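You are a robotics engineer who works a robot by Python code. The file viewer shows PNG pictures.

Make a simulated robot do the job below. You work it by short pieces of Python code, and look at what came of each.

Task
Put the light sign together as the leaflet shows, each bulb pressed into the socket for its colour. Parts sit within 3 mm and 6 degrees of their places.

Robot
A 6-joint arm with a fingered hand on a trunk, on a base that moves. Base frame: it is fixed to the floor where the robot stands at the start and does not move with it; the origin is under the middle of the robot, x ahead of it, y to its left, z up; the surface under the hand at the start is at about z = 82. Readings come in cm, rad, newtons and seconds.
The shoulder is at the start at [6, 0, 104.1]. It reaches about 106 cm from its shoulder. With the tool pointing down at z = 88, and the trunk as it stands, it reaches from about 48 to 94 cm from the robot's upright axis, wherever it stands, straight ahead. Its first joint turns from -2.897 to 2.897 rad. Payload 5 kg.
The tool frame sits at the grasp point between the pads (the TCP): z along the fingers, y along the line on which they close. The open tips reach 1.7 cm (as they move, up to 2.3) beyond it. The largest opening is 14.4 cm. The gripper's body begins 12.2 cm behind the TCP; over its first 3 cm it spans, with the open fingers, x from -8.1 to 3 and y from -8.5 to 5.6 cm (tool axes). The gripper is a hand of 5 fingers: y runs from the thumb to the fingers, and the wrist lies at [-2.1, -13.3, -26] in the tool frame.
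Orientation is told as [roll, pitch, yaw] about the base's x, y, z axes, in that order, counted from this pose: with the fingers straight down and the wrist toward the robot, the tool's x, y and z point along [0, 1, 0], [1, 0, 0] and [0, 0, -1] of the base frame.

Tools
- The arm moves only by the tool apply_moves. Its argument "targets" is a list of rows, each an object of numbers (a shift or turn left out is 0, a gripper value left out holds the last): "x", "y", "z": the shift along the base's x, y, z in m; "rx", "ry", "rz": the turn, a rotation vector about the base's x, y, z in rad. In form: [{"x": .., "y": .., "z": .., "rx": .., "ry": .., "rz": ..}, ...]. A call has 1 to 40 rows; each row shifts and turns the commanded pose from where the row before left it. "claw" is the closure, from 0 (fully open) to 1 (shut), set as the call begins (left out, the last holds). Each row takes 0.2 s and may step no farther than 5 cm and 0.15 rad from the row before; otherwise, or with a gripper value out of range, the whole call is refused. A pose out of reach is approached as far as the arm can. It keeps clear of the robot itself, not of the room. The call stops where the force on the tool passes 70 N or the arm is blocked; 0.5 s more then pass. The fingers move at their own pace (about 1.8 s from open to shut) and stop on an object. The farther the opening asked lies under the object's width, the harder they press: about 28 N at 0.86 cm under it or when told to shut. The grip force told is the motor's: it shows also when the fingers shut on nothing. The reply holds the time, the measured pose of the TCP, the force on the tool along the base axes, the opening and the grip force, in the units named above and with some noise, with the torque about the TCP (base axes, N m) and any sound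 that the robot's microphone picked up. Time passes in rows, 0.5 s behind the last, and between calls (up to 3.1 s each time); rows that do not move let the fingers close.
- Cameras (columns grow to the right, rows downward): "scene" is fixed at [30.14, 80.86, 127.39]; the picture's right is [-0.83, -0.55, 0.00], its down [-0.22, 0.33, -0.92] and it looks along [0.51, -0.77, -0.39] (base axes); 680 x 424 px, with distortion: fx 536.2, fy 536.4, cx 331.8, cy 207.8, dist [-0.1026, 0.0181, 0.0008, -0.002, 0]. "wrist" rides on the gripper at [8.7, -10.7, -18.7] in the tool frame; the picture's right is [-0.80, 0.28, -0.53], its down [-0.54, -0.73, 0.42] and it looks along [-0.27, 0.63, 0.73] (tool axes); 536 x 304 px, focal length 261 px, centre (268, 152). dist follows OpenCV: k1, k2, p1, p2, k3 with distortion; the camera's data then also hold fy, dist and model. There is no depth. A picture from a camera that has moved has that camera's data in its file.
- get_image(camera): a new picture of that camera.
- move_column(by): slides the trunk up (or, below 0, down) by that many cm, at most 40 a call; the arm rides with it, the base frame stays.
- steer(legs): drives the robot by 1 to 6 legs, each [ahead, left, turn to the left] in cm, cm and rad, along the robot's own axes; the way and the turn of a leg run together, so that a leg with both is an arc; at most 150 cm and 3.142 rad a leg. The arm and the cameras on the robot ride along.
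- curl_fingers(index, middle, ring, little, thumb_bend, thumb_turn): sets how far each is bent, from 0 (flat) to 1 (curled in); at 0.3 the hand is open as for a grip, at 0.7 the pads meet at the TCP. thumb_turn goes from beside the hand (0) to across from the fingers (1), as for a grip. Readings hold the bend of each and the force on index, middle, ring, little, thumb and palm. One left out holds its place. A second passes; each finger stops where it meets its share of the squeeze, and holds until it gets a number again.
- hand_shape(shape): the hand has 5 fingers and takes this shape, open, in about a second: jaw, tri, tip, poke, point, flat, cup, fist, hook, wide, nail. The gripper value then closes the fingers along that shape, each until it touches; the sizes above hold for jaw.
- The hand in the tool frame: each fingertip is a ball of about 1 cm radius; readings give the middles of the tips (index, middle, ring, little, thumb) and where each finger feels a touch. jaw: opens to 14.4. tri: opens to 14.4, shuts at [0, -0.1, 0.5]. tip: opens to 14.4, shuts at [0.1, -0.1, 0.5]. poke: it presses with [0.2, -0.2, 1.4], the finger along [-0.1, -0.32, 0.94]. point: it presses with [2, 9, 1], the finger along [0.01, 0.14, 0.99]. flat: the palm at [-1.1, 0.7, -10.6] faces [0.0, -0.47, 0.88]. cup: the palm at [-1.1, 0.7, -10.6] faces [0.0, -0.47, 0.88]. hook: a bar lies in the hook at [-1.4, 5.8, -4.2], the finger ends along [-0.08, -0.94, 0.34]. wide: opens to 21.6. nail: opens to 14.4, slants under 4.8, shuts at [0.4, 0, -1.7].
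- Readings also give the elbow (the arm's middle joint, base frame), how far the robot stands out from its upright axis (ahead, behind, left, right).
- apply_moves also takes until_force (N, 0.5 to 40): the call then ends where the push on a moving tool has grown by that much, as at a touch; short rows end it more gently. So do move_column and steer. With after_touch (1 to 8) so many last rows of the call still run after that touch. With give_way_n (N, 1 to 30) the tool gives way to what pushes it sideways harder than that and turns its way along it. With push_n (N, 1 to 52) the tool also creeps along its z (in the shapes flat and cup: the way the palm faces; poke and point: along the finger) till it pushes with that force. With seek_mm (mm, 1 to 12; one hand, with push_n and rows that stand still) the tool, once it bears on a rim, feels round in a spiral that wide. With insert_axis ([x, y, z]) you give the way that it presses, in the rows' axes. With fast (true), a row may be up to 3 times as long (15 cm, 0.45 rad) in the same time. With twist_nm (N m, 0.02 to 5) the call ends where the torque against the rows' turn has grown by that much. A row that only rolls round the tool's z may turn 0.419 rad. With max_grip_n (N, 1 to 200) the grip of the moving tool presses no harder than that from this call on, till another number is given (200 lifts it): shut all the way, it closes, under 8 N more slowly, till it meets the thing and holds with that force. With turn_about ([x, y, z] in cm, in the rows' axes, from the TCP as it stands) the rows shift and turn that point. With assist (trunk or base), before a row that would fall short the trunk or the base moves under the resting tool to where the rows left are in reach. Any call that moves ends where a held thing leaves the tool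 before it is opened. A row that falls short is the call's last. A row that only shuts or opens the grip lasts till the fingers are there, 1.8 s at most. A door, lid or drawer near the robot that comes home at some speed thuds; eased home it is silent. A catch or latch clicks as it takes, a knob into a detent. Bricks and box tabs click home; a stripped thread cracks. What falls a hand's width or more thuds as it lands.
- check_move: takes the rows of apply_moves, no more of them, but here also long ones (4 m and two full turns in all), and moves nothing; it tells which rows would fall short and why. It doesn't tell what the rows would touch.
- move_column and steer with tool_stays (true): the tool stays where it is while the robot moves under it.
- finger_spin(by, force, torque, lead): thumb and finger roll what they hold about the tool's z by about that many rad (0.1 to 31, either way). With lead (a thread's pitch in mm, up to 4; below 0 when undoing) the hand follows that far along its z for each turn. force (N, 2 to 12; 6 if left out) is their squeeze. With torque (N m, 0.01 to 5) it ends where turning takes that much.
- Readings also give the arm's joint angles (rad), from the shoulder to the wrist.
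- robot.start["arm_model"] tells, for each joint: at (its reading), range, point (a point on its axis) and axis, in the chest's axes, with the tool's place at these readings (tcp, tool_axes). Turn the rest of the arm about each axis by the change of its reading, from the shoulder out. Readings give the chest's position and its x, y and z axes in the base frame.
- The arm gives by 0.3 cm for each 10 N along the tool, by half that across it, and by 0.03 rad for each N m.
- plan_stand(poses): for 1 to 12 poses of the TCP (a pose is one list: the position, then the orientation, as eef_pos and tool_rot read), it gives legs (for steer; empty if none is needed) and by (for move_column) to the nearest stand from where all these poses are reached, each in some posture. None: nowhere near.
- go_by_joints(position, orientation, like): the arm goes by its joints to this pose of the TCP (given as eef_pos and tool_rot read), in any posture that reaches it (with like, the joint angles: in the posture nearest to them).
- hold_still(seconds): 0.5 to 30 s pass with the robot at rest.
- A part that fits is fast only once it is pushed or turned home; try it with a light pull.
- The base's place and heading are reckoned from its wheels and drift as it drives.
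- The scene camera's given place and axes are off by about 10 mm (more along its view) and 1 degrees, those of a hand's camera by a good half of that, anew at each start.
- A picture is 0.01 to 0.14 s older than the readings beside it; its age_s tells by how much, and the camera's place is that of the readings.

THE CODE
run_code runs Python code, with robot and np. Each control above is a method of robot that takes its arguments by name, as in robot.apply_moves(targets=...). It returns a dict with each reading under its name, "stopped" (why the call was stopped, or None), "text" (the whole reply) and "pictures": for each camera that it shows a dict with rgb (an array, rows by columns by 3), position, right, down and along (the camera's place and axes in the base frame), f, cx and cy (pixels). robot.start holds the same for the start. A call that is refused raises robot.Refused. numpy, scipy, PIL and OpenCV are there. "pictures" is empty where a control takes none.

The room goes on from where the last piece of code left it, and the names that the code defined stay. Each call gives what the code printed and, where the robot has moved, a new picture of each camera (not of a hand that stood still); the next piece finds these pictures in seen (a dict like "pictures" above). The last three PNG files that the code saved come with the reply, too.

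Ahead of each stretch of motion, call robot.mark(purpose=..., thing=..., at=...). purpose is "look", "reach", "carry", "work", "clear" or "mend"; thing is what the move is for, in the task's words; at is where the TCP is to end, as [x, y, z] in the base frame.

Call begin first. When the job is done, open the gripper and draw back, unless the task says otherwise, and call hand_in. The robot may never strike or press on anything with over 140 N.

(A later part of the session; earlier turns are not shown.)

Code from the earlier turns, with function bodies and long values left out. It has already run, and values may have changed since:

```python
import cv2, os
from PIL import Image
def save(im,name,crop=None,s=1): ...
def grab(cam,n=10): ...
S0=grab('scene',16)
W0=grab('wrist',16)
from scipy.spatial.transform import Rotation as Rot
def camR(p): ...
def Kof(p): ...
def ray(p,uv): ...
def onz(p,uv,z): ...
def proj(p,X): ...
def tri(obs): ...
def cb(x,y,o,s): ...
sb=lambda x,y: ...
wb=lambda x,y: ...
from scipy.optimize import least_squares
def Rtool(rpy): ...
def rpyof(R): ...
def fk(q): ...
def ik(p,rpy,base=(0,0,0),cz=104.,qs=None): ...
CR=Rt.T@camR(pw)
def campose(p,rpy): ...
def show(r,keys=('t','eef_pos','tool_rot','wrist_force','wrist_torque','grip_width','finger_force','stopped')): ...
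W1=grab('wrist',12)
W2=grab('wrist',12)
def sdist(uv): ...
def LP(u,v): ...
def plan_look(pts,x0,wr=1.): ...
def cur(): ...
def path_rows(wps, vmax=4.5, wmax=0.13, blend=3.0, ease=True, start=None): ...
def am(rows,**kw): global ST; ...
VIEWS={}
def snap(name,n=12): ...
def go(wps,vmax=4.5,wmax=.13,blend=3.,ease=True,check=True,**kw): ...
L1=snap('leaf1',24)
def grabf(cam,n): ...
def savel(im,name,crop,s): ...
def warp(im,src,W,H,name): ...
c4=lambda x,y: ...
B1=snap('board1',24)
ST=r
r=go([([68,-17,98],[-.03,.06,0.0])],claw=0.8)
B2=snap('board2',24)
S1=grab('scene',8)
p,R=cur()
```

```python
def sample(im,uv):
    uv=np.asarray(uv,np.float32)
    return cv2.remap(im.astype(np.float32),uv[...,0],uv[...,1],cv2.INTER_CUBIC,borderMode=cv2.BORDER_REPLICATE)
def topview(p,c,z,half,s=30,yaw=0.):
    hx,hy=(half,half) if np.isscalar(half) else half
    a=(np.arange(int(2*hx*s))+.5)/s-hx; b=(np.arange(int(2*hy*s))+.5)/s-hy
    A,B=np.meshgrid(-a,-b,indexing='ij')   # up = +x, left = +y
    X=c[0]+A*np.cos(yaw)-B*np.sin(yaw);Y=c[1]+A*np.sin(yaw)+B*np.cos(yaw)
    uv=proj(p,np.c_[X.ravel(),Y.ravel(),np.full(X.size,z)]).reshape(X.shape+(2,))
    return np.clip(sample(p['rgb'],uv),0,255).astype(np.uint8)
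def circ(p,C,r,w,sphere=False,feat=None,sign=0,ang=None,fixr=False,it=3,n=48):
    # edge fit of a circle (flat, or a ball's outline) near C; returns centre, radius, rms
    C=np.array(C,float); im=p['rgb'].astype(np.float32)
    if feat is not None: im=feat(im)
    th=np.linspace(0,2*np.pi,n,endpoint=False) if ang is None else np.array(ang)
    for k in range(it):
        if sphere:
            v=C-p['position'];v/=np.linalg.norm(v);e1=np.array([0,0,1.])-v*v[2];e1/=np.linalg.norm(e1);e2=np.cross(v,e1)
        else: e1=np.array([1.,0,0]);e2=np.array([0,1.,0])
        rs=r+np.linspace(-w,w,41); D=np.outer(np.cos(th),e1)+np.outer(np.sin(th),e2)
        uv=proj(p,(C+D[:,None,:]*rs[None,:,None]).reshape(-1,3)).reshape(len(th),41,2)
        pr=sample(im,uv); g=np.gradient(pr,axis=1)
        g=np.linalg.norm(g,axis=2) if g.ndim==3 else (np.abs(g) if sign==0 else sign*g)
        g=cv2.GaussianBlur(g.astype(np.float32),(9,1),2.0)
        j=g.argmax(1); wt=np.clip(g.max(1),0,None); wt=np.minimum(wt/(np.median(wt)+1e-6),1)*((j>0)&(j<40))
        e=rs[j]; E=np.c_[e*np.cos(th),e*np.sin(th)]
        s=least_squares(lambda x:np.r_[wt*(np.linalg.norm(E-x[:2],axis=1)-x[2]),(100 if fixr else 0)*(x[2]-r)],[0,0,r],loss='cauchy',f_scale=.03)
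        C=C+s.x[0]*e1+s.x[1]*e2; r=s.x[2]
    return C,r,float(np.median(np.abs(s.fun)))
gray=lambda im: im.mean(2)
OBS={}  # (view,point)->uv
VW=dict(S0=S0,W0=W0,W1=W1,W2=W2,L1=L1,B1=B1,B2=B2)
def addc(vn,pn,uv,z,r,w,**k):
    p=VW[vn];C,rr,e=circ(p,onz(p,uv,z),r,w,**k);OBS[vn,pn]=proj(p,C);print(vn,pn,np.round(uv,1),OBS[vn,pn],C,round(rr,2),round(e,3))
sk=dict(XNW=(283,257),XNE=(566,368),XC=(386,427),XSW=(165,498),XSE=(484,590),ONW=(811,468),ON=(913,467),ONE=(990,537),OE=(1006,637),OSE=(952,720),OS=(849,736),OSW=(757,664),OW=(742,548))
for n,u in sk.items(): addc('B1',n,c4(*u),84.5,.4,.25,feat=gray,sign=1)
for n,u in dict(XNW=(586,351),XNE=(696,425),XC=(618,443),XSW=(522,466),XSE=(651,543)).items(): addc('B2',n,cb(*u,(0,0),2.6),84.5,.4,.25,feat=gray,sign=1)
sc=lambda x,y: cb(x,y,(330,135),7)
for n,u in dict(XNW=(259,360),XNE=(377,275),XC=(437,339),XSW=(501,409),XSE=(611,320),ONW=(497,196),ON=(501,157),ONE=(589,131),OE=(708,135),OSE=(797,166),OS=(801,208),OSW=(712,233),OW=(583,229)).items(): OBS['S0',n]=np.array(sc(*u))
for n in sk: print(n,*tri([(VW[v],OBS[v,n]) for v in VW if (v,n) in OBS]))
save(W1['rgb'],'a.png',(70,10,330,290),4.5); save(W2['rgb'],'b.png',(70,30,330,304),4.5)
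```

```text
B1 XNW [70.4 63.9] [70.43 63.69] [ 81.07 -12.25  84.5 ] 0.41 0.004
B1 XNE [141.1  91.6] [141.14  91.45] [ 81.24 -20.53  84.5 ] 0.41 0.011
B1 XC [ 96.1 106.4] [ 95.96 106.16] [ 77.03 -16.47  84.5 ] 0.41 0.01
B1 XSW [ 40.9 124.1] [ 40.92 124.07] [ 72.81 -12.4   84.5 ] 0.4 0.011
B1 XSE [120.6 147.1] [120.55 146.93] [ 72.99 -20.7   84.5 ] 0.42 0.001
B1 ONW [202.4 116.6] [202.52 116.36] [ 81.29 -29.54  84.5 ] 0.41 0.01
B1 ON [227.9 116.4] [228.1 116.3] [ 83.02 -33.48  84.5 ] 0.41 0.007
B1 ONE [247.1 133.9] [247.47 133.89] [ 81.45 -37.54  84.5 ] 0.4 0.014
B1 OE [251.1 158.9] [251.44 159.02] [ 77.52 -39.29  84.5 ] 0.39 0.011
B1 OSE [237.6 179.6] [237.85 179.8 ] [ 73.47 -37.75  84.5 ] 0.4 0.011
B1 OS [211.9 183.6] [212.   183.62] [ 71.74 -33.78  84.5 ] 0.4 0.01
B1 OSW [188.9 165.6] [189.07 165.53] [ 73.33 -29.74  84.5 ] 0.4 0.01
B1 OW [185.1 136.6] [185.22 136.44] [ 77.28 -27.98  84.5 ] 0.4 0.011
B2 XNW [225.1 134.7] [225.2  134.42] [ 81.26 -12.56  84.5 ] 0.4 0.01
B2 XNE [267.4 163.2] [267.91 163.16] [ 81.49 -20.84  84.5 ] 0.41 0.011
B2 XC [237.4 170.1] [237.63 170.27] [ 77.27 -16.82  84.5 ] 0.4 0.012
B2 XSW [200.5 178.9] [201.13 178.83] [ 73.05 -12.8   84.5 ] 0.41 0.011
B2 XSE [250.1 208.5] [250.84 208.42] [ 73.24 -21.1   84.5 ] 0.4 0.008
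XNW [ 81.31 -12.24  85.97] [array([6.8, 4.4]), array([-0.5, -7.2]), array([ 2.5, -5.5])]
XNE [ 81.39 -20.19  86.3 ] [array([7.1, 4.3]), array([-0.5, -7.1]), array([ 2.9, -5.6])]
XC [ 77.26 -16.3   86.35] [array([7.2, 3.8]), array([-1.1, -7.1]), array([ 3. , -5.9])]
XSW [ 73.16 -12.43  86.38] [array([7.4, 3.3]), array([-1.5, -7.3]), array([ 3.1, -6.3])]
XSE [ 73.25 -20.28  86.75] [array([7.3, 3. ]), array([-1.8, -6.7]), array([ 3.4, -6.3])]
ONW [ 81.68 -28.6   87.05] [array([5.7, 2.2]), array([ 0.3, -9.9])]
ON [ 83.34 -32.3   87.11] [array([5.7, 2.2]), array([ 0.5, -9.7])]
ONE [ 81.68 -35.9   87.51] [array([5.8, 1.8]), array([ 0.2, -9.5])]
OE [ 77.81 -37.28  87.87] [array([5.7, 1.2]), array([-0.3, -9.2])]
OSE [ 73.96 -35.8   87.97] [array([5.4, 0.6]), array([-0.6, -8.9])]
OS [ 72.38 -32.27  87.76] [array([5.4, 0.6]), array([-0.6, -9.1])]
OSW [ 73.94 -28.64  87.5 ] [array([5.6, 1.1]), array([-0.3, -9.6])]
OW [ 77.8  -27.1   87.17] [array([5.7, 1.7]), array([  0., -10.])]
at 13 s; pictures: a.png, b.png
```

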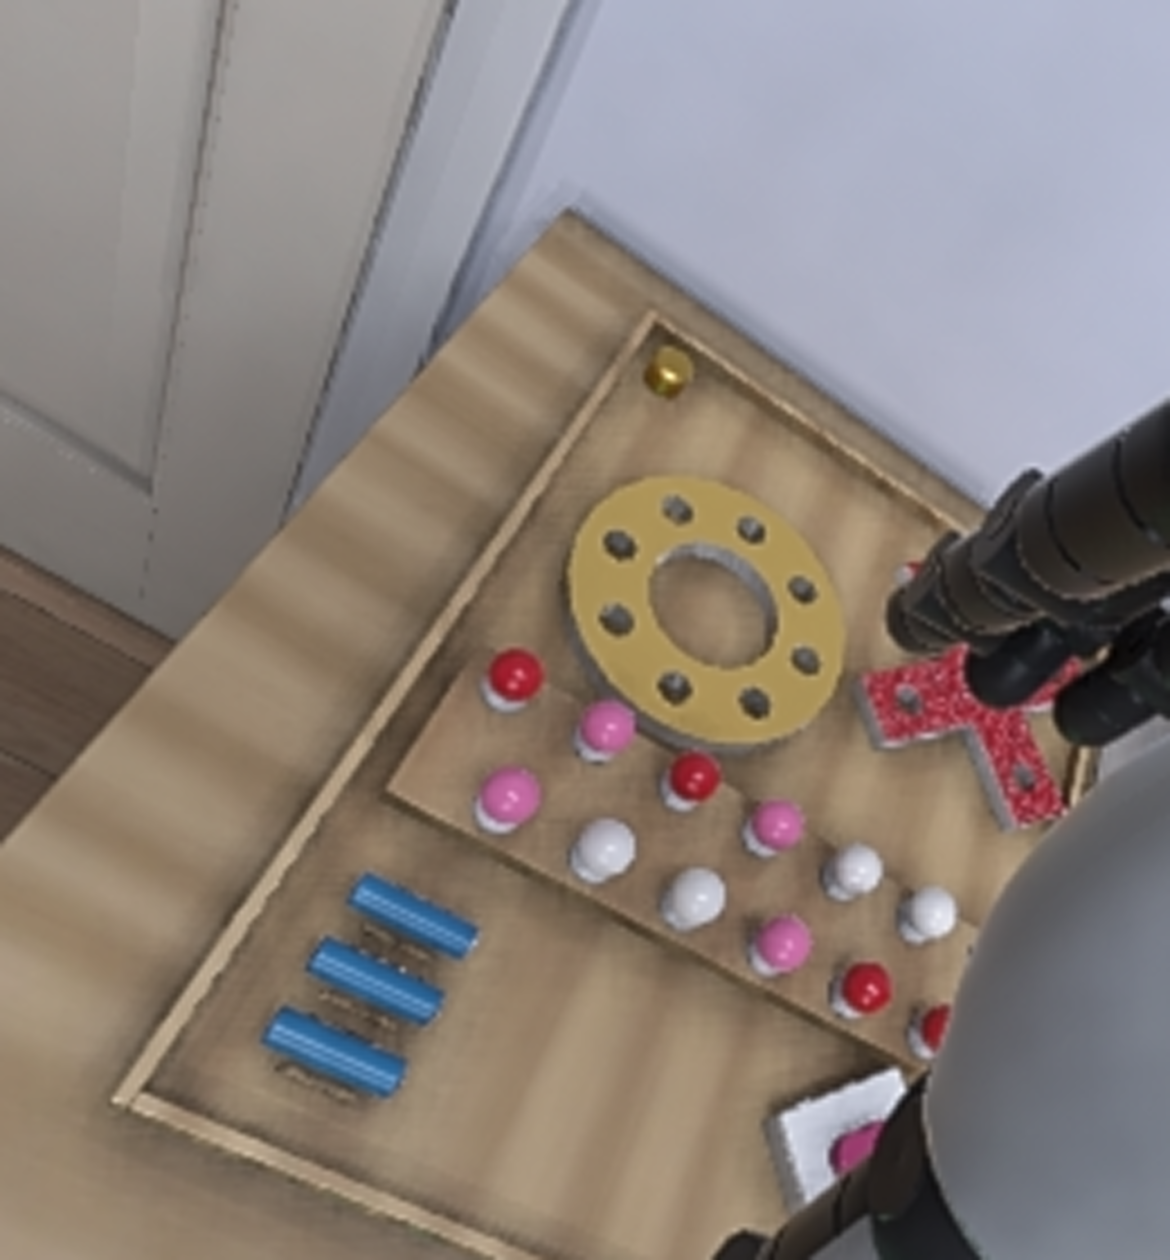

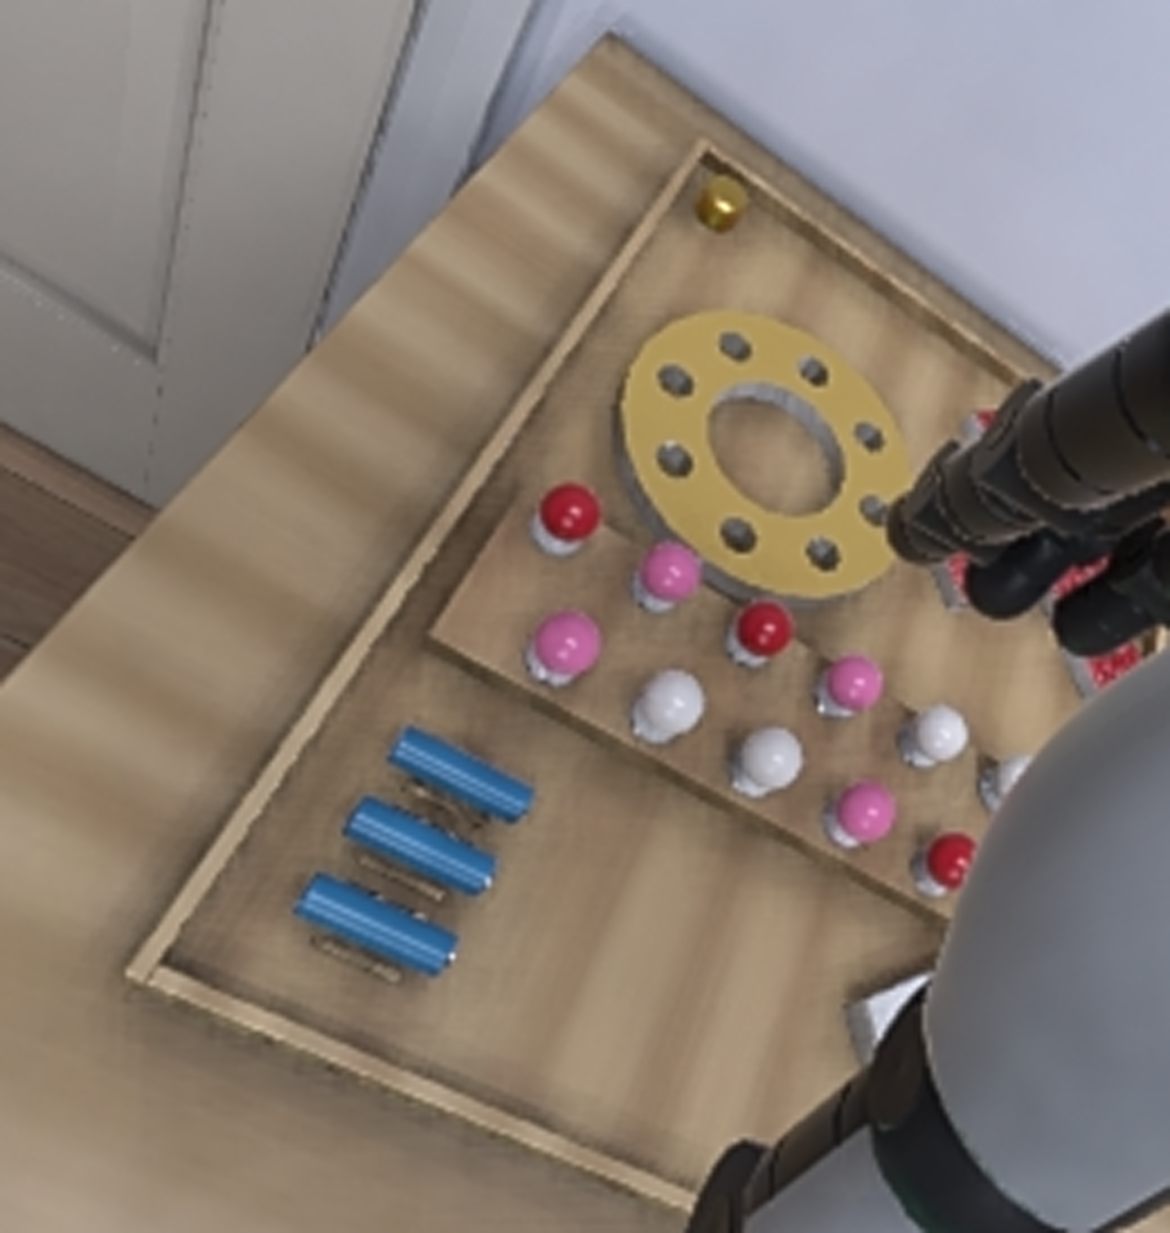

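```python
for k,p in VIEWS.items():
    print(k,p['Rt'].T@(p['position']-p['tcp']), Rot.from_matrix((p['Rt'].T@camR(p))@CR.T).as_rotvec()*1000)
w1=lambda x,y: cb(x,y,(70,10),4.5); w2=lambda x,y: cb(x,y,(70,30),4.5)
yel=lambda im: im[...,0]+im[...,1]-2*im[...,2]
H={'S0':(sb,[(366,361),(400,305),(491,269),(591,269),(646,308),(623,364),(528,407),(417,405)]),
   'W0':(wb,[(567,319),(627,289),(709,312),(770,373),(776,439),(726,478),(639,460),(570,392)]),
   'W1':(w1,[(619,544),(677,509),(751,528),(801,589),(805,660),(755,702),(675,687),(616,619)]),
   'W2':(w2,[(675,380),(735,346),(814,371),(869,436),None,(822,553),(738,535),(674,460)])}
import io,contextlib
def quiet(): return contextlib.redirect_stdout(io.StringIO())
# scene order is matched below by position
for vn,(f,us) in H.items():
    for i,u in enumerate(us):
        if u: print(vn,i,onz(VW[vn],f(*u),83.5),end='; ')
    print()
```

```text
start2 [  8.8  -10.69 -18.82] [-1.46 -0.25  0.61]
leaf1 [  8.72 -10.76 -18.58] [-0.64  0.95  1.91]
board1 [  8.82 -10.76 -18.64] [-2.57 -1.81  4.  ]
board1b [  8.82 -10.84 -18.56] [-1.69 -2.15  0.51]
board2 [  8.77 -10.68 -18.72] [-2.19 -0.84  2.87]
S0 0 [92.03 35.92 83.5 ]; S0 1 [94.34 32.19 83.5 ]; S0 2 [93.5  27.94 83.5 ]; S0 3 [89.97 25.56 83.5 ]; S0 4 [85.76 26.67 83.5 ]; S0 5 [83.5  30.38 83.5 ]; S0 6 [84.31 34.66 83.5 ]; S0 7 [87.9  36.95 83.5 ]; 
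W0 0 [85.64 37.78 83.5 ]; W0 1 [89.66 36.68 83.5 ]; W0 2 [91.82 33.03 83.5 ]; W0 3 [90.83 28.87 83.5 ]; W0 4 [87.2  26.83 83.5 ]; W0 5 [83.11 27.77 83.5 ]; W0 6 [80.94 31.42 83.5 ]; W0 7 [81.97 35.59 83.5 ]; 
W1 0 [85.7  37.53 83.5 ]; W1 1 [89.8  36.44 83.5 ]; W1 2 [92.01 32.8  83.5 ]; W1 3 [90.87 28.73 83.5 ]; W1 4 [87.24 26.5  83.5 ]; W1 5 [83.2  27.53 83.5 ]; W1 6 [81.04 31.2  83.5 ]; W1 7 [82.07 35.37 83.5 ]; 
W2 0 [85.84 37.58 83.5 ]; W2 1 [89.93 36.49 83.5 ]; W2 2 [92.09 32.77 83.5 ]; W2 3 [91.05 28.69 83.5 ]; W2 5 [83.3  27.63 83.5 ]; W2 6 [81.13 31.24 83.5 ]; W2 7 [82.19 35.4  83.5 ];
at 13 s; pictures: none, as the robot has not moved
```

```python
with quiet():
  for vn,(f,us) in H.items():
    for i,u in enumerate(us):
        if u: addc(vn,'h%d'%((i+1)%8 if vn=='S0' else i),f(*u),83.5,.7,.35,feat=yel,sign=1)
  BU={'S0':(sb,dict(f0=(617,449),f1=(689,382),f2=(752,325),f3=(813,269),f4=(867,219),f5=(918,174),f6=(965,131),n0=(772,449),n1=(837,382),n2=(896,322),n3=(949,268),n4=(999,219),n5=(1045,173))),
  'W0':(wb,dict(f0=(466,430),f1=(568,483),f2=(664,536),f3=(757,583),f4=(843,628),f5=(925,673),n0=(470,543),n1=(577,594),n2=(677,645),n3=(772,691),n4=(859,737),n5=(943,778))),
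  'W1':(w1,dict(f0=(517,675),f1=(608,726),f2=(695,776),f3=(779,824),f4=(857,868),f5=(931,911),n0=(511,795),n1=(607,847),n2=(697,895),n3=(784,942),n4=(866,987))),
  'W2':(w2,dict(f0=(570,512),f1=(671,571),f2=(765,628),f3=(855,681),f4=(940,732),n0=(567,643),n1=(671,702),n2=(771,757),n3=(867,809))),
  'B2':(lambda x,y:cb(x,y,(0,0),2.6),dict(f6=(168,82),n5=(35,118)))}
up=np.linspace(-2.2,2.2,40)
for vn,(f,d) in BU.items():
    for n,u in d.items(): addc(vn,n,f(*u),86.,1.15,.3,sphere=True,ang=up)
b2=lambda x,y:cb(x,y,(0,0),2.6)
OBS['S0','bNW']=sc(68,428);OBS['S0','bSW']=sc(818,594);OBS['S0','bSE']=sc(1158,227);OBS['S0','bNE']=sc(522,117)
OBS['B1','bNW']=c4(181,97);OBS['B1','bNE']=c4(1079,487);OBS['B1','bSE']=c4(976,1046)
OBS['B2','bNW']=b2(547,270);OBS['B2','bSW']=b2(291,656)
sa=lambda x,y:cb(x,y,(205,45),6)
OBS['S0','lTR']=sa(675,62);OBS['L1','lTR']=c4(1210,380);OBS['B2','lTR']=b2(1184,102)
OBS['S0','aNW']=sa(757,627);OBS['L1','aNW']=c4(703,889);OBS['B2','aNW']=b2(783,246)
OBS['S0','aNE']=sa(858,559);OBS['L1','aNE']=c4(920,869);OBS['B1','aNE']=c4(938,101)
OBS['S0','aSE']=sa(930,704);OBS['L1','aSE']=c4(862,1017);OBS['B1','aSE']=c4(872,246)
OBS['S0','aSW']=sa(834,775);OBS['L1','aSW']=c4(640,1069);OBS['B1','aSW']=c4(640,151);OBS['B2','aSW']=b2(725,320)
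OBS['S0','aC']=sa(811,662);OBS['L1','aC']=c4(743,945);OBS['B1','aC']=c4(737,75);OBS['B2','aC']=b2(788,291)
```

```text
S0 f0 [223.9 306.9] [223.67 307.32] [76.73 37.49 85.95] 1.07 0.016
S0 f1 [241.9 290.1] [241.58 290.46] [77.62 32.87 85.96] 1.11 0.014
S0 f2 [257.6 275.9] [257.74 276.11] [78.34 28.46 85.97] 1.09 0.017
S0 f3 [272.9 261.9] [272.77 262.26] [79.21 23.81 85.95] 1.14 0.017
S0 f4 [286.4 249.4] [286.51 249.64] [80.03 19.22 85.96] 1.14 0.015
S0 f5 [299.1 238.1] [299.29 238.2 ] [80.78 14.68 85.99] 1.15 0.014
S0 f6 [310.9 227.4] [310.66 227.85] [81.66 10.08 85.92] 1.21 0.014
S0 n0 [262.6 306.9] [262.7  306.77] [72.3  34.44 86.01] 1.13 0.013
S0 n1 [278.9 290.1] [278.6  290.55] [73.17 29.88 85.95] 1.15 0.014
S0 n2 [293.6 275.1] [293.43 275.6 ] [73.97 25.29 85.94] 1.15 0.009
S0 n3 [306.9 261.6] [306.89 261.77] [74.76 20.73 85.98] 1.14 0.015
S0 n4 [319.4 249.4] [319.13 249.59] [75.53 16.22 85.97] 1.09 0.017
S0 n5 [330.9 237.9] [330.55 238.13] [76.32 11.62 85.96] 1.11 0.013
W0 f0 [162.8  95.6] [162.62  95.64] [74.84 37.29 85.99] 1.08 0.015
W0 f1 [183.2 106.2] [183.15 105.56] [75.59 33.03 86.07] 1.02 0.047
W0 f2 [202.4 116.8] [202.37 116.66] [76.04 28.6  86.01] 1.06 0.021
W0 f3 [221.  126.2] [221.7  125.87] [76.86 24.12 86.1 ] 0.95 0.039
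W0 f4 [238.2 135.2] [238.53 135.28] [77.4  19.82 86.03] 1.03 0.019
W0 f5 [254.6 144.2] [254.84 144.09] [77.95 15.49 86.04] 1.03 0.035
W0 n0 [163.6 118.2] [163.92 118.09] [70.38 34.36 86.03] 0.94 0.026
W0 n1 [185.  128.4] [185.27 128.29] [71.08 30.03 86.03] 1.07 0.027
W0 n2 [205.  138.6] [205.16 138.65] [71.62 25.65 86.01] 1.06 0.022
W0 n3 [224.  147.8] [223.79 147.59] [72.3 21.4 86. ] 1.12 0.029
W0 n4 [241.4 157. ] [241.31 156.83] [72.79 17.09 86.01] 1.08 0.021
W0 n5 [258.2 165.2] [258.19 165.38] [73.38 12.74 85.98] 1.07 0.015
W1 f0 [184.5 159.6] [184.08 159.56] [75.06 37.21 85.98] 1.07 0.016
W1 f1 [204.7 170.9] [205.   170.53] [75.82 32.84 86.05] 1.05 0.02
W1 f2 [224.1 182.1] [223.84 182.21] [76.29 28.47 85.97] 1.06 0.02
W1 f3 [242.7 192.7] [243.78 192.43] [77.08 23.9  86.12] 0.94 0.024
W1 f4 [260.1 202.5] [260.49 202.76] [77.57 19.64 86.03] 1.03 0.017
W1 f5 [276.5 212.1] [276.6  212.36] [78.09 15.39 86.  ] 1.14 0.016
W1 n0 [183.2 186.3] [183.59 186.45] [70.62 34.22 86.01] 1.02 0.039
W1 n1 [204.5 197.8] [204.36 197.86] [71.18 29.95 85.99] 1.13 0.011
W1 n2 [224.5 208.5] [224.57 208.65] [71.79 25.6  86.  ] 1.13 0.011
W1 n3 [243.8 218.9] [243.38 218.95] [72.37 21.32 85.96] 1.22 0.022
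W1 n4 [262.1 228.9] [262.05 228.91] [72.98 16.9  86.  ] 1.07 0.017
W2 f0 [196.3 143.4] [196.16 143.46] [75.11 37.25 85.99] 1.08 0.01
W2 f1 [218.7 156.5] [219.57 155.34] [76.   32.88 86.14] 1.02 0.047
W2 f2 [239.6 169.2] [239.34 169.45] [76.32 28.52 85.96] 1.06 0.014
W2 f3 [259.6 180.9] [259.48 181.27] [76.97 24.14 85.97] 1.14 0.03
W2 f4 [278.5 192.3] [278.55 192.51] [77.6  19.76 85.99] 1.09 0.015
W2 n0 [195.6 172.5] [196.41 172.45] [70.69 34.26 86.04] 1.04 0.027
W2 n1 [218.7 185.6] [219.03 185.54] [71.24 30.02 86.02] 1.13 0.02
W2 n2 [240.9 197.8] [240.94 198.  ] [71.84 25.68 85.99] 1.15 0.012
W2 n3 [262.3 209.4] [261.91 209.88] [72.46 21.28 85.95] 1.12 0.016
B2 f6 [64.3 31.2] [64.8  31.87] [78.98  9.96 85.96] 1.14 0.012
B2 n5 [13.2 45.1] [12.47 45.05] [73.87 11.46 86.  ] 1.09 0.014
at 13 s; pictures: none, as the robot has not moved
```

```python
import scipy.sparse as sp
W0['tcp'],W0['Rt']=np.array(robot.start['eef_pos']),Rtool(robot.start['tool_rot'])
W2['tcp'],W2['Rt']=VIEWS['start2']['tcp'],VIEWS['start2']['Rt']
W1['tcp'],W1['Rt']=np.array([61.37,28.15,112.69]),Rtool([-0.001,0.002,0.106])
def nominal():
    vs=list(VIEWS.values())+[W0,W1]
    return np.mean([p['Rt'].T@(p['position']-p['tcp']) for p in vs],0), Rot.from_matrix([p['Rt'].T@camR(p) for p in vs]).mean().as_matrix()
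def toolpose(p):
    R2=camR(p)@CRn.T
    R=Rot.from_matrix([R2,p['Rt']]).mean().as_matrix()
    t2=p['position']-R2@Cpn
    return .5*(t2+p['tcp']),R
def rv(x): return Rot.from_rotvec(x).as_matrix()
PTS={}; CAL={}; SIG={}
FLAT=[[k for k in sk],['h%d'%i for i in range(8)],['f%d'%i for i in range(7)]+['n%d'%i for i in range(6)],['bNW','bSW','bSE','bNE']]
EXTRA=[]
def mkcam(p,pos,R):
    q=dict(p);q['position']=pos;q['right'],q['down'],q['along']=R.T;return q
def BA(verbose=True,sp_=.06,sr_=.0018):
    global Cpn,CRn,CpT,CRT,FW
    Cpn,CRn=nominal()
    cnt={}
    for v,n in OBS: cnt[n]=cnt.get(n,0)+1
    pn=[n for n in cnt if cnt[n]>1]; vs=[v for v in VW if any(a==v for a,b in OBS)]
    X0=np.array([PTS[n] if n in PTS else tri([(VW[v],OBS[v,n]) for v in VW if (v,n) in OBS])[0] for n in pn])
    tp={v:toolpose(VW[v]) for v in vs if v!='S0'}
    ob={v:([i for i,n in enumerate(pn) if (v,n) in OBS],) for v in vs}
    ob={v:(o[0],np.array([OBS[v,pn[i]] for i in o[0]]),np.array([SIG.get((v,pn[i]),.5 if (v=='S0' or pn[i][0] in 'abl') else .2) for i in o[0]])) for v,o in ob.items() if len(o[0])}
    vs=[v for v in vs if v in ob]
    nv=len(vs)
    def cams(x):
        out={}
        for k,v in enumerate(vs):
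            d=x[8+6*k:14+6*k]
            if v=='S0': out[v]=(S0['position']+d[:3],rv(d[3:])@camR(S0))
            else:
                t,R=tp[v];t=t+d[:3];R=rv(d[3:])@R
                out[v]=(t+R@(Cpn+x[:3]),R@rv(x[3:6])@CRn)
        return out
    def res(x,split=False):
        X=x[8+6*nv:].reshape(-1,3);C=cams(x);r=[x[:3]/.5,x[3:6]/.01,x[6:7]/.01,x[7:8]/.5];rr={}
        for k,v in enumerate(vs):
            d=x[8+6*k:14+6*k]
            s=[1.5]*3+[.02]*3 if v=='S0' else ([.6,.6,sp_,sr_,sr_,.01] if v=='W0' else [sp_]*3+[sr_]*3)
            r.append(d/np.array(s))
            i,uv,sg=ob[v];c=(X[i]-C[v][0])@C[v][1];n=c[:,:2]/c[:,2:]
            if v=='S0':
                k1,k2,p1,p2,_=S0['dist'];r2=(n**2).sum(1,keepdims=True);a,b=n[:,:1],n[:,1:]
                n=n*(1+k1*r2+k2*r2*r2)+np.c_[2*p1*a*b+p2*(r2+2*a*a),p1*(r2+2*b*b)+2*p2*a*b]
                e=n*[S0['f'],S0['fy']]+[S0['cx'],S0['cy']]+x[7]-uv
            else: e=n*(261.2+x[6])+[268,152]+x[7]-uv
            rr[v]=e;r.append((e/sg[:,None]).ravel())
        for g in FLAT:
            i=[pn.index(n) for n in g if n in pn]
            if i: r.append((X[i,2]-X[i,2].mean())/.02)
        for f in EXTRA: r.append(np.atleast_1d(f(dict(zip(pn,X)),Cpn+x[:3],rv(x[3:6])@CRn,x[7])))
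        return rr if split else np.concatenate(r)
    s=least_squares(res,np.r_[np.zeros(8+6*nv),X0.ravel()],loss='soft_l1',f_scale=2.,x_scale='jac',max_nfev=40)
    x=s.x;C=cams(x);CpT=Cpn+x[:3];CRT=rv(x[3:6])@CRn;FW=(261.2+x[6],x[7])
    PTS.update(dict(zip(pn,x[8+6*nv:].reshape(-1,3))))
    for v in vs:
        CAL[v]=mkcam(VW[v],*C[v]);CAL[v]['cx']+=x[7];CAL[v]['cy']+=x[7]
    cov=np.sqrt(np.diag(np.linalg.inv(s.jac.T@s.jac)))
    print('mount',x[:3],x[3:6]*1000,'pp',x[7],'sd',cov[:3],cov[3:6]*1000,cov[7])
    if verbose:
        rr=res(x,True)
        for k,v in enumerate(vs): print(v,len(rr[v]),'rms %.2f'%np.sqrt((rr[v]**2).mean()),x[8+6*k:11+6*k],x[11+6*k:14+6*k]*1000)
    return res(x,True),ob,pn
o=BA()
for n in PTS: print(n,PTS[n],end='; ')
```

```text
mount [ 0.    0.42 -0.43] [-9.83  1.61 -2.54] pp -0.12184248332224538 sd [0.23 0.17 0.3 ] [3.67 2.86 3.28] 0.45153788339426487
S0 44 rms 0.20 [-0.99  0.33  1.61] [ 27.93  -5.1  -11.04]
W0 20 rms 0.15 [-0.13 -0.25 -0.01] [ 0.92 -0.65 -2.33]
W1 19 rms 0.15 [-0.01  0.02  0.01] [ 0.43  0.14 -0.03]
W2 16 rms 0.21 [ 0.01 -0.01  0.  ] [-1.74  0.19  0.37]
L1 6 rms 0.11 [-0.01 -0.01  0.  ] [-0.42  0.12 -0.  ]
B1 20 rms 0.07 [0.03 0.01 0.  ] [ 0.03 -0.41  0.33]
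B2 13 rms 0.12 [-0.02 -0.   -0.02] [ 0.58  0.58 -0.74]
XNW [ 81.75 -12.38  85.4 ]; XNE [ 81.95 -20.57  85.4 ]; XC [ 77.76 -16.58  85.4 ]; XSW [ 73.56 -12.6   85.41]; XSE [ 73.77 -20.79  85.41]; ONW [ 82.03 -29.49  85.4 ]; ON [ 83.77 -33.38  85.4 ]; ONE [ 82.22 -37.4   85.4 ]; OE [ 78.33 -39.13  85.4 ]; OSE [ 74.32 -37.61  85.4 ]; OS [ 72.59 -33.69  85.4 ]; OSW [ 74.15 -29.7   85.41]; OW [ 78.05 -27.96  85.4 ]; h1 [91.04 36.64 83.91]; h2 [93.2  32.95 83.91]; h3 [92.16 28.8  83.91]; h4 [88.49 26.64 83.91]; h5 [84.32 27.69 83.91]; h6 [82.11 31.37 83.91]; h7 [83.21 35.54 83.91]; h0 [86.88 37.73 83.91]; f0 [76.56 37.41 85.56]; f1 [77.44 32.95 85.57]; f2 [77.81 28.46 85.57]; f3 [78.64 23.84 85.56]; f4 [79.18 19.43 85.57]; f5 [79.73 15.02 85.57]; f6 [80.3  10.66 85.57]; n0 [72.   34.35 85.56]; n1 [72.6  29.96 85.57]; n2 [73.21 25.5  85.56]; n3 [73.83 21.08 85.57]; n4 [74.43 16.63 85.57]; n5 [75.01 12.19 85.57]; bNW [86.05 -7.97 83.85]; bSW [61.82 -8.59 83.85]; bSE [ 62.66 -42.4   83.85]; bNE [ 86.95 -41.78  83.85]; lTR [108.39 -33.72 108.59]; aNW [ 95.73 -19.79  89.35]; aNE [ 96.78 -29.11  89.52]; aSE [ 93.55 -29.61  83.47]; aSW [ 92.31 -20.1   83.62]; aC [ 94.76 -22.22  87.35];
at 13 s; pictures: none, as the robot has not moved
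```

```python
def calview(p):
    t,R=toolpose(p); q=mkcam(p,t+R@CpT,R@CRT); q['cx']+=FW[1];q['cy']+=FW[1]; q['tcp'],q['Rt']=t,R; return q
def toolcam(p): 
    q=mkcam(p,CpT,CRT); q['cx']+=FW[1];q['cy']+=FW[1]; return q
def overlay(p,name,crop,s,curves=(),pts=(),gamma=1.):
    im=cv2.resize(p['rgb'][crop[1]:crop[3],crop[0]:crop[2]],None,fx=s,fy=s,interpolation=cv2.INTER_CUBIC)
    if gamma!=1: im=(255*(im/255.)**gamma).astype(np.uint8)
    f=lambda X:(np.atleast_2d(proj(p,X))-crop[:2]+.5)*s-.5
    for c in curves: cv2.polylines(im,[np.round(f(c)*16).astype(np.int32)],False,(0,255,0),1,cv2.LINE_AA,4)
    for u in (f(np.array(pts)) if len(pts) else []): cv2.drawMarker(im,(int(round(u[0])),int(round(u[1]))),(255,255,0),cv2.MARKER_CROSS,9,1)
    if name: Image.fromarray(im).save(name)
    return im
TH=np.linspace(0,2*np.pi,49)
def ballc(p,C,r):
    C=np.array(C,float);v=C-p['position'];v/=np.linalg.norm(v);e1=np.array([0,0,1.])-v*v[2];e1/=np.linalg.norm(e1);e2=np.cross(v,e1)
    return C+r*(np.outer(np.cos(TH),e1)+np.outer(np.sin(TH),e2))
def ringc(C,r): return np.array(C,float)+r*np.c_[np.cos(TH),np.sin(TH),0*TH]
tc=toolcam(B2); ft=B2['st']['fingertips']
a=overlay(tc,None,(230,150,320,280),8,[ballc(tc,ft[0],.95),ballc(tc,ft[4],1.05)],[ft[0],ft[4]],.6)
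tc=toolcam(W2); ft=VIEWS['start2']['st']['fingertips']
b=overlay(tc,None,(250,100,340,230),8,[ballc(tc,f,.95) for f in ft[:3]],ft[:3],.6)
Image.fromarray(np.hstack([a,b])).save('a.png')
Image.fromarray(np.hstack([topview(CAL[v],[63,32.5],83.4,(6,4.5),50) for v in ('W0','W1','W2')])).save('b.png')
t=np.hstack([topview(CAL[v],[66.3,-25.5],z,(5,5),60) for v,z in (('B1',85.),('S0',85.))])
Image.fromarray((255*(t/255.)**.55).astype(np.uint8)).save('c.png')
```

```text
at 13 s; pictures: a.png, b.png, c.png
```

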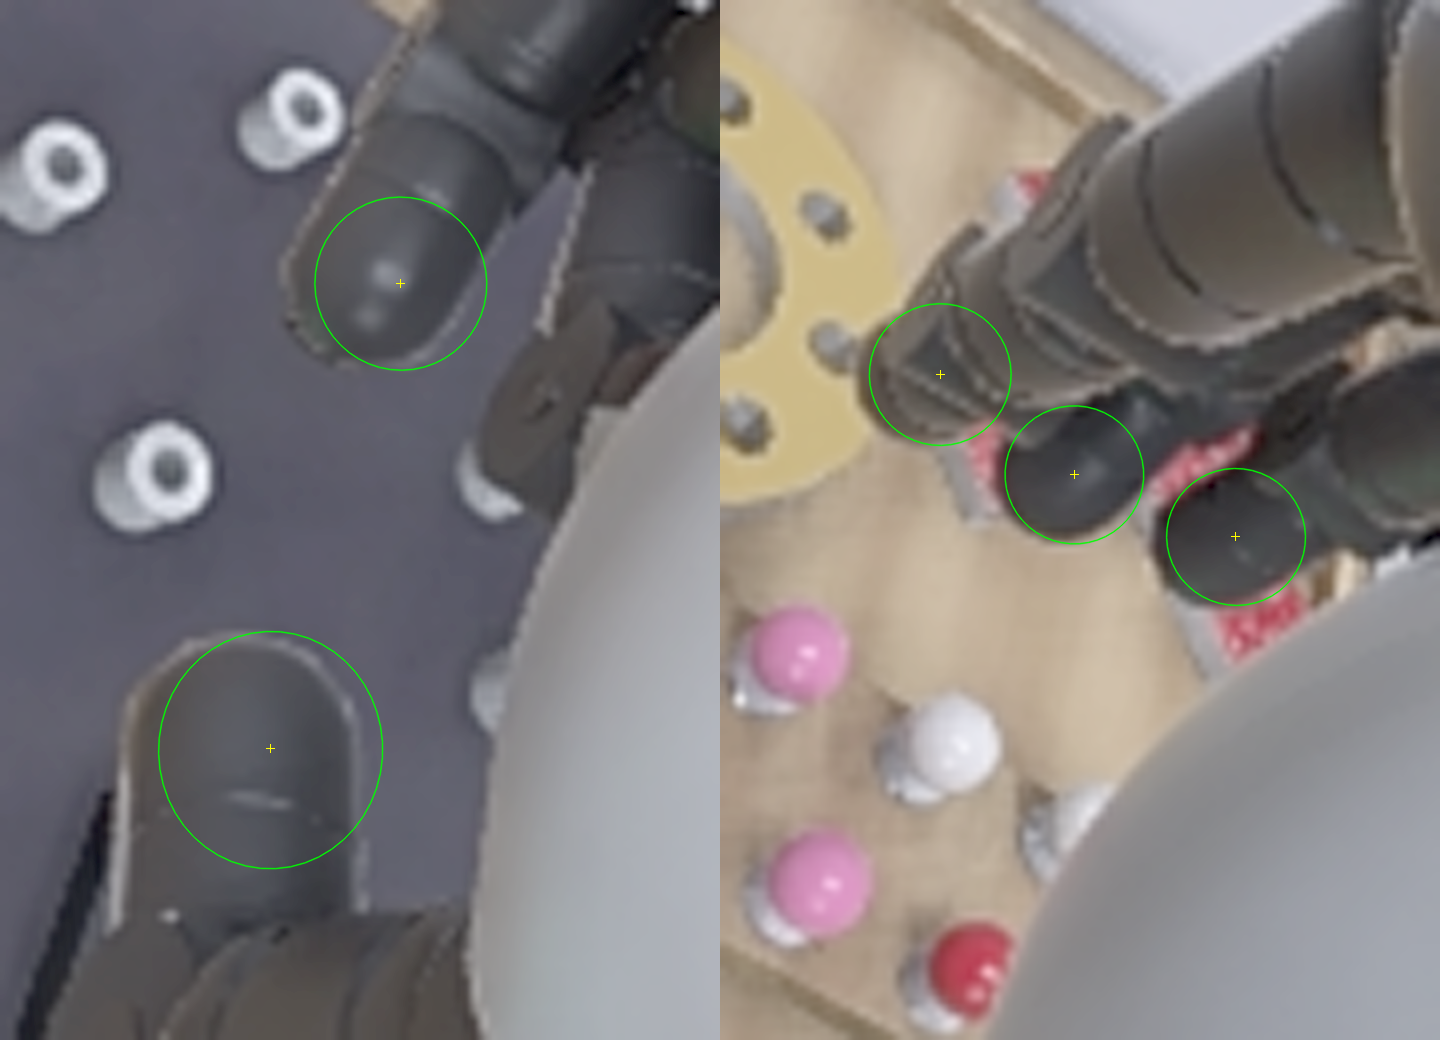

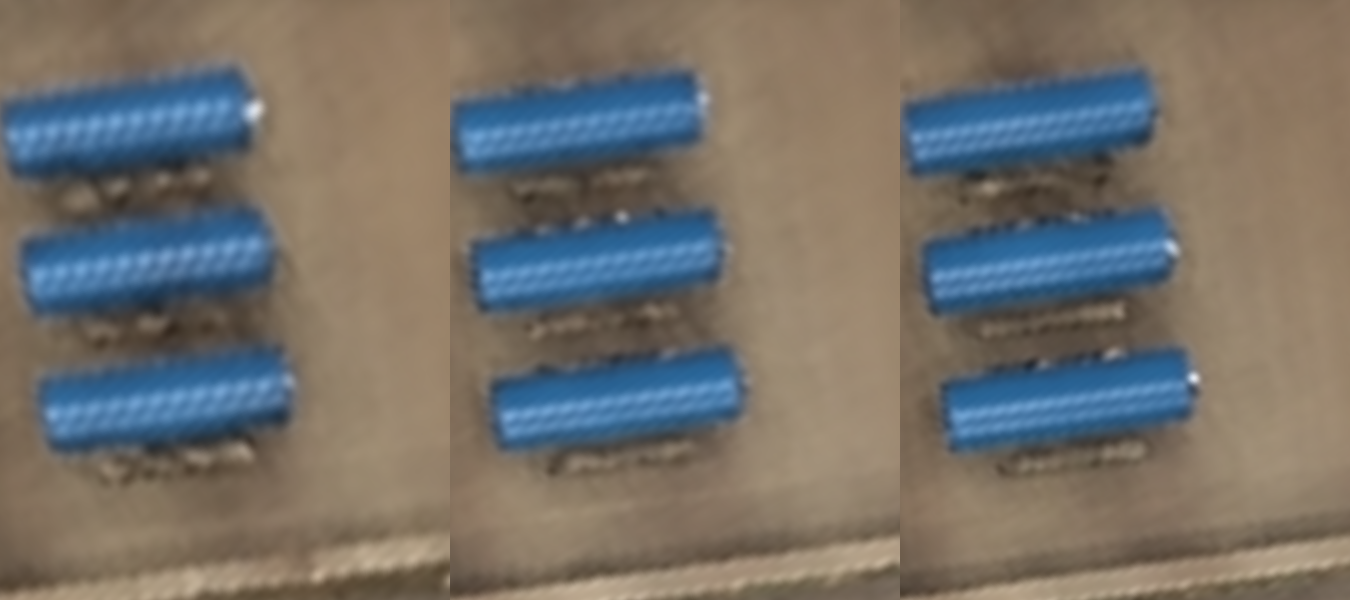

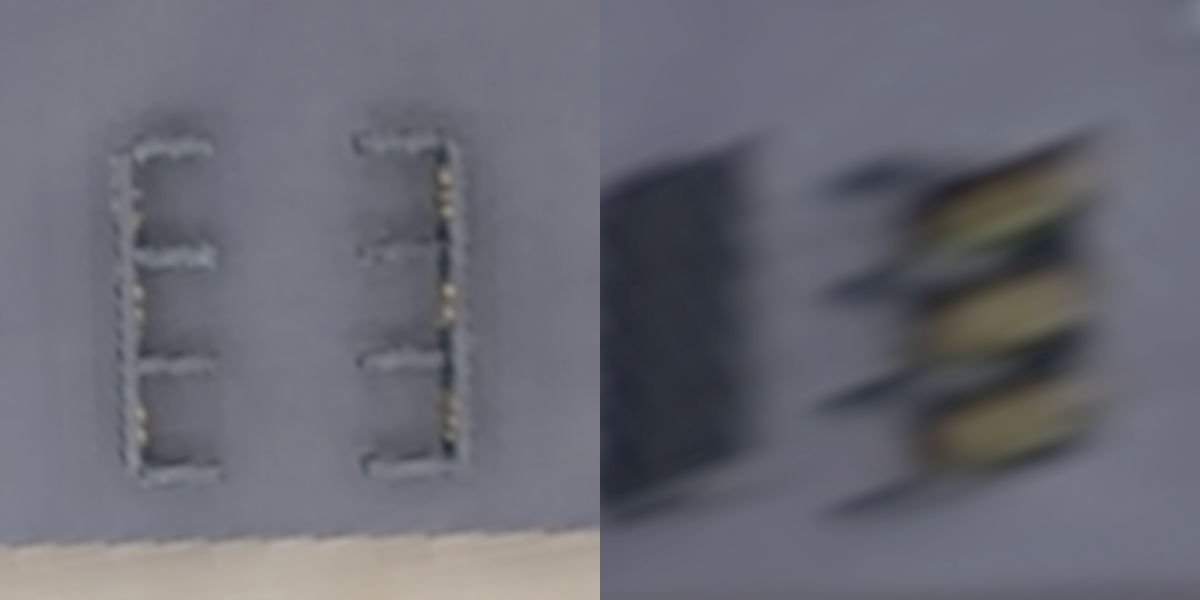

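```python
FT=[(B2['st']['fingertips'][4],(259.6,243.3)),(B2['st']['fingertips'][0],(275.6,184.9))]+list(zip(VIEWS['start2']['st']['fingertips'][:3],[(275.6,146.4),(292.6,158.8),(312.6,166.7)]))
def ftres(P,Cp_,CR_,pp):
    X=np.array([f[0] for f in FT]);c=(X-Cp_)@CR_
    return ((c[:,:2]/c[:,2:]*261.2+[268,152]+pp-np.array([f[1] for f in FT]))/.6).ravel()
EXTRA[:]=[ftres]
o=BA(); print(ftres(0,CpT,CRT,FW[1])*.6)
for n in ('XC','OE','h1','f0','n5','bSW'): print(n,PTS[n],end='; ')
robot.mark(purpose='reach',thing='first battery',at=[60.5,34,84])
r=robot.hand_shape(shape='tip'); ST=r
r=go([([65,8,96],[0,-.05,0.1])],claw=0.86); print(r['text'])
T1=snap('tray1',24); S1=grab('scene',8)
save(T1['rgb'],'a.png',(0,0,330,304),4)
u=proj(CAL['S0'],cur()[0]).astype(int); save(S1['rgb'],'b.png',(u[0]-70,u[1]-110,u[0]+70,u[1]+25),8)
```

```text
mount [-0.23  0.56 -0.57] [-6.8   2.96 -3.67] pp -0.08400309897961962 sd [0.09 0.08 0.12] [3.35 2.79 2.46] 0.4283972045253493
S0 44 rms 0.20 [-0.8   0.18  1.65] [ 27.19  -3.63 -11.88]
W0 20 rms 0.15 [-0.08 -0.29 -0.  ] [ 0.95 -0.9  -2.05]
W1 19 rms 0.15 [0.   0.01 0.01] [ 0.21  0.14 -0.27]
W2 16 rms 0.21 [ 0.   -0.02  0.  ] [-1.87  0.2   0.17]
L1 6 rms 0.13 [ 0.02 -0.   -0.  ] [-0.23 -0.1   0.22]
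B1 20 rms 0.07 [ 0.04  0.01 -0.01] [-0.04 -0.23  0.39]
B2 13 rms 0.11 [-0.06  0.   -0.01] [ 0.4   0.21 -1.14]
[ 0.48 -0.03  1.41  0.11 -0.53 -0.1  -0.69  0.05 -0.44 -0.06]
XC [ 77.77 -16.74  85.5 ]; OE [ 78.34 -39.26  85.5 ]; h1 [90.99 36.51 84.  ]; f0 [76.57 37.26 85.65]; n5 [75.04 12.06 85.65]; bSW [61.84 -8.76 83.95]; {'t': 16.5, 'eef_pos': [65.09, 7.79, 95.82], 'tool_rot': [0.003, -0.049, 0.101], 'wrist_force': [0.6, -0.7, -0.2], 'wrist_torque': [0.02, 0.01, -0.03], 'grip_width': 1.88, 'finger_force': 0.0, 'stopped': None}
t: 16.5
eef_pos: [65.09, 7.79, 95.82]
tool_rot: [0.003, -0.049, 0.101]
wrist_force: [0.6, -0.7, -0.2]
wrist_torque: [0.02, 0.01, -0.03]
grip_width: 1.88
finger_force: 0.0
shape: tip
bend: [0.64, 0.93, 0.95, 0.96, 0.65, 1.0]
finger forces: [0.0, 0.1, 0.1, 0.0, 0.1, 0.0]
fingertips: [[0.13, 1.9, 0.5], [-1.26, -0.51, -6.7], [-3.63, -1.01, -7.86], [-5.2, -1.13, -8.82], [-0.03, -2.21, 0.48]]
joint angles: [0.113, -0.349, 0.0, 2.276, -0.01, 0.611, -0.363]
elbow: [11.01, 4.55, 131.89]
joints allow a turn about the tool's z of: [0.0, 0.0]
trunk travel left (down, up): [-38.0, 21.0]
robot x, y, heading: [13.06, 3.68, 0.102]
stands out: [57.7, 31.9, 31.9, 31.9]
chest position: [13.5, 3.67, 97.18]
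chest axes: [[0.9944, 0.1052, -0.0003], [-0.1052, 0.9944, -0.0003], [0.0003, 0.0003, 1.0]]
at 17 s; pictures: scene, wrist, a.png, b.png
```

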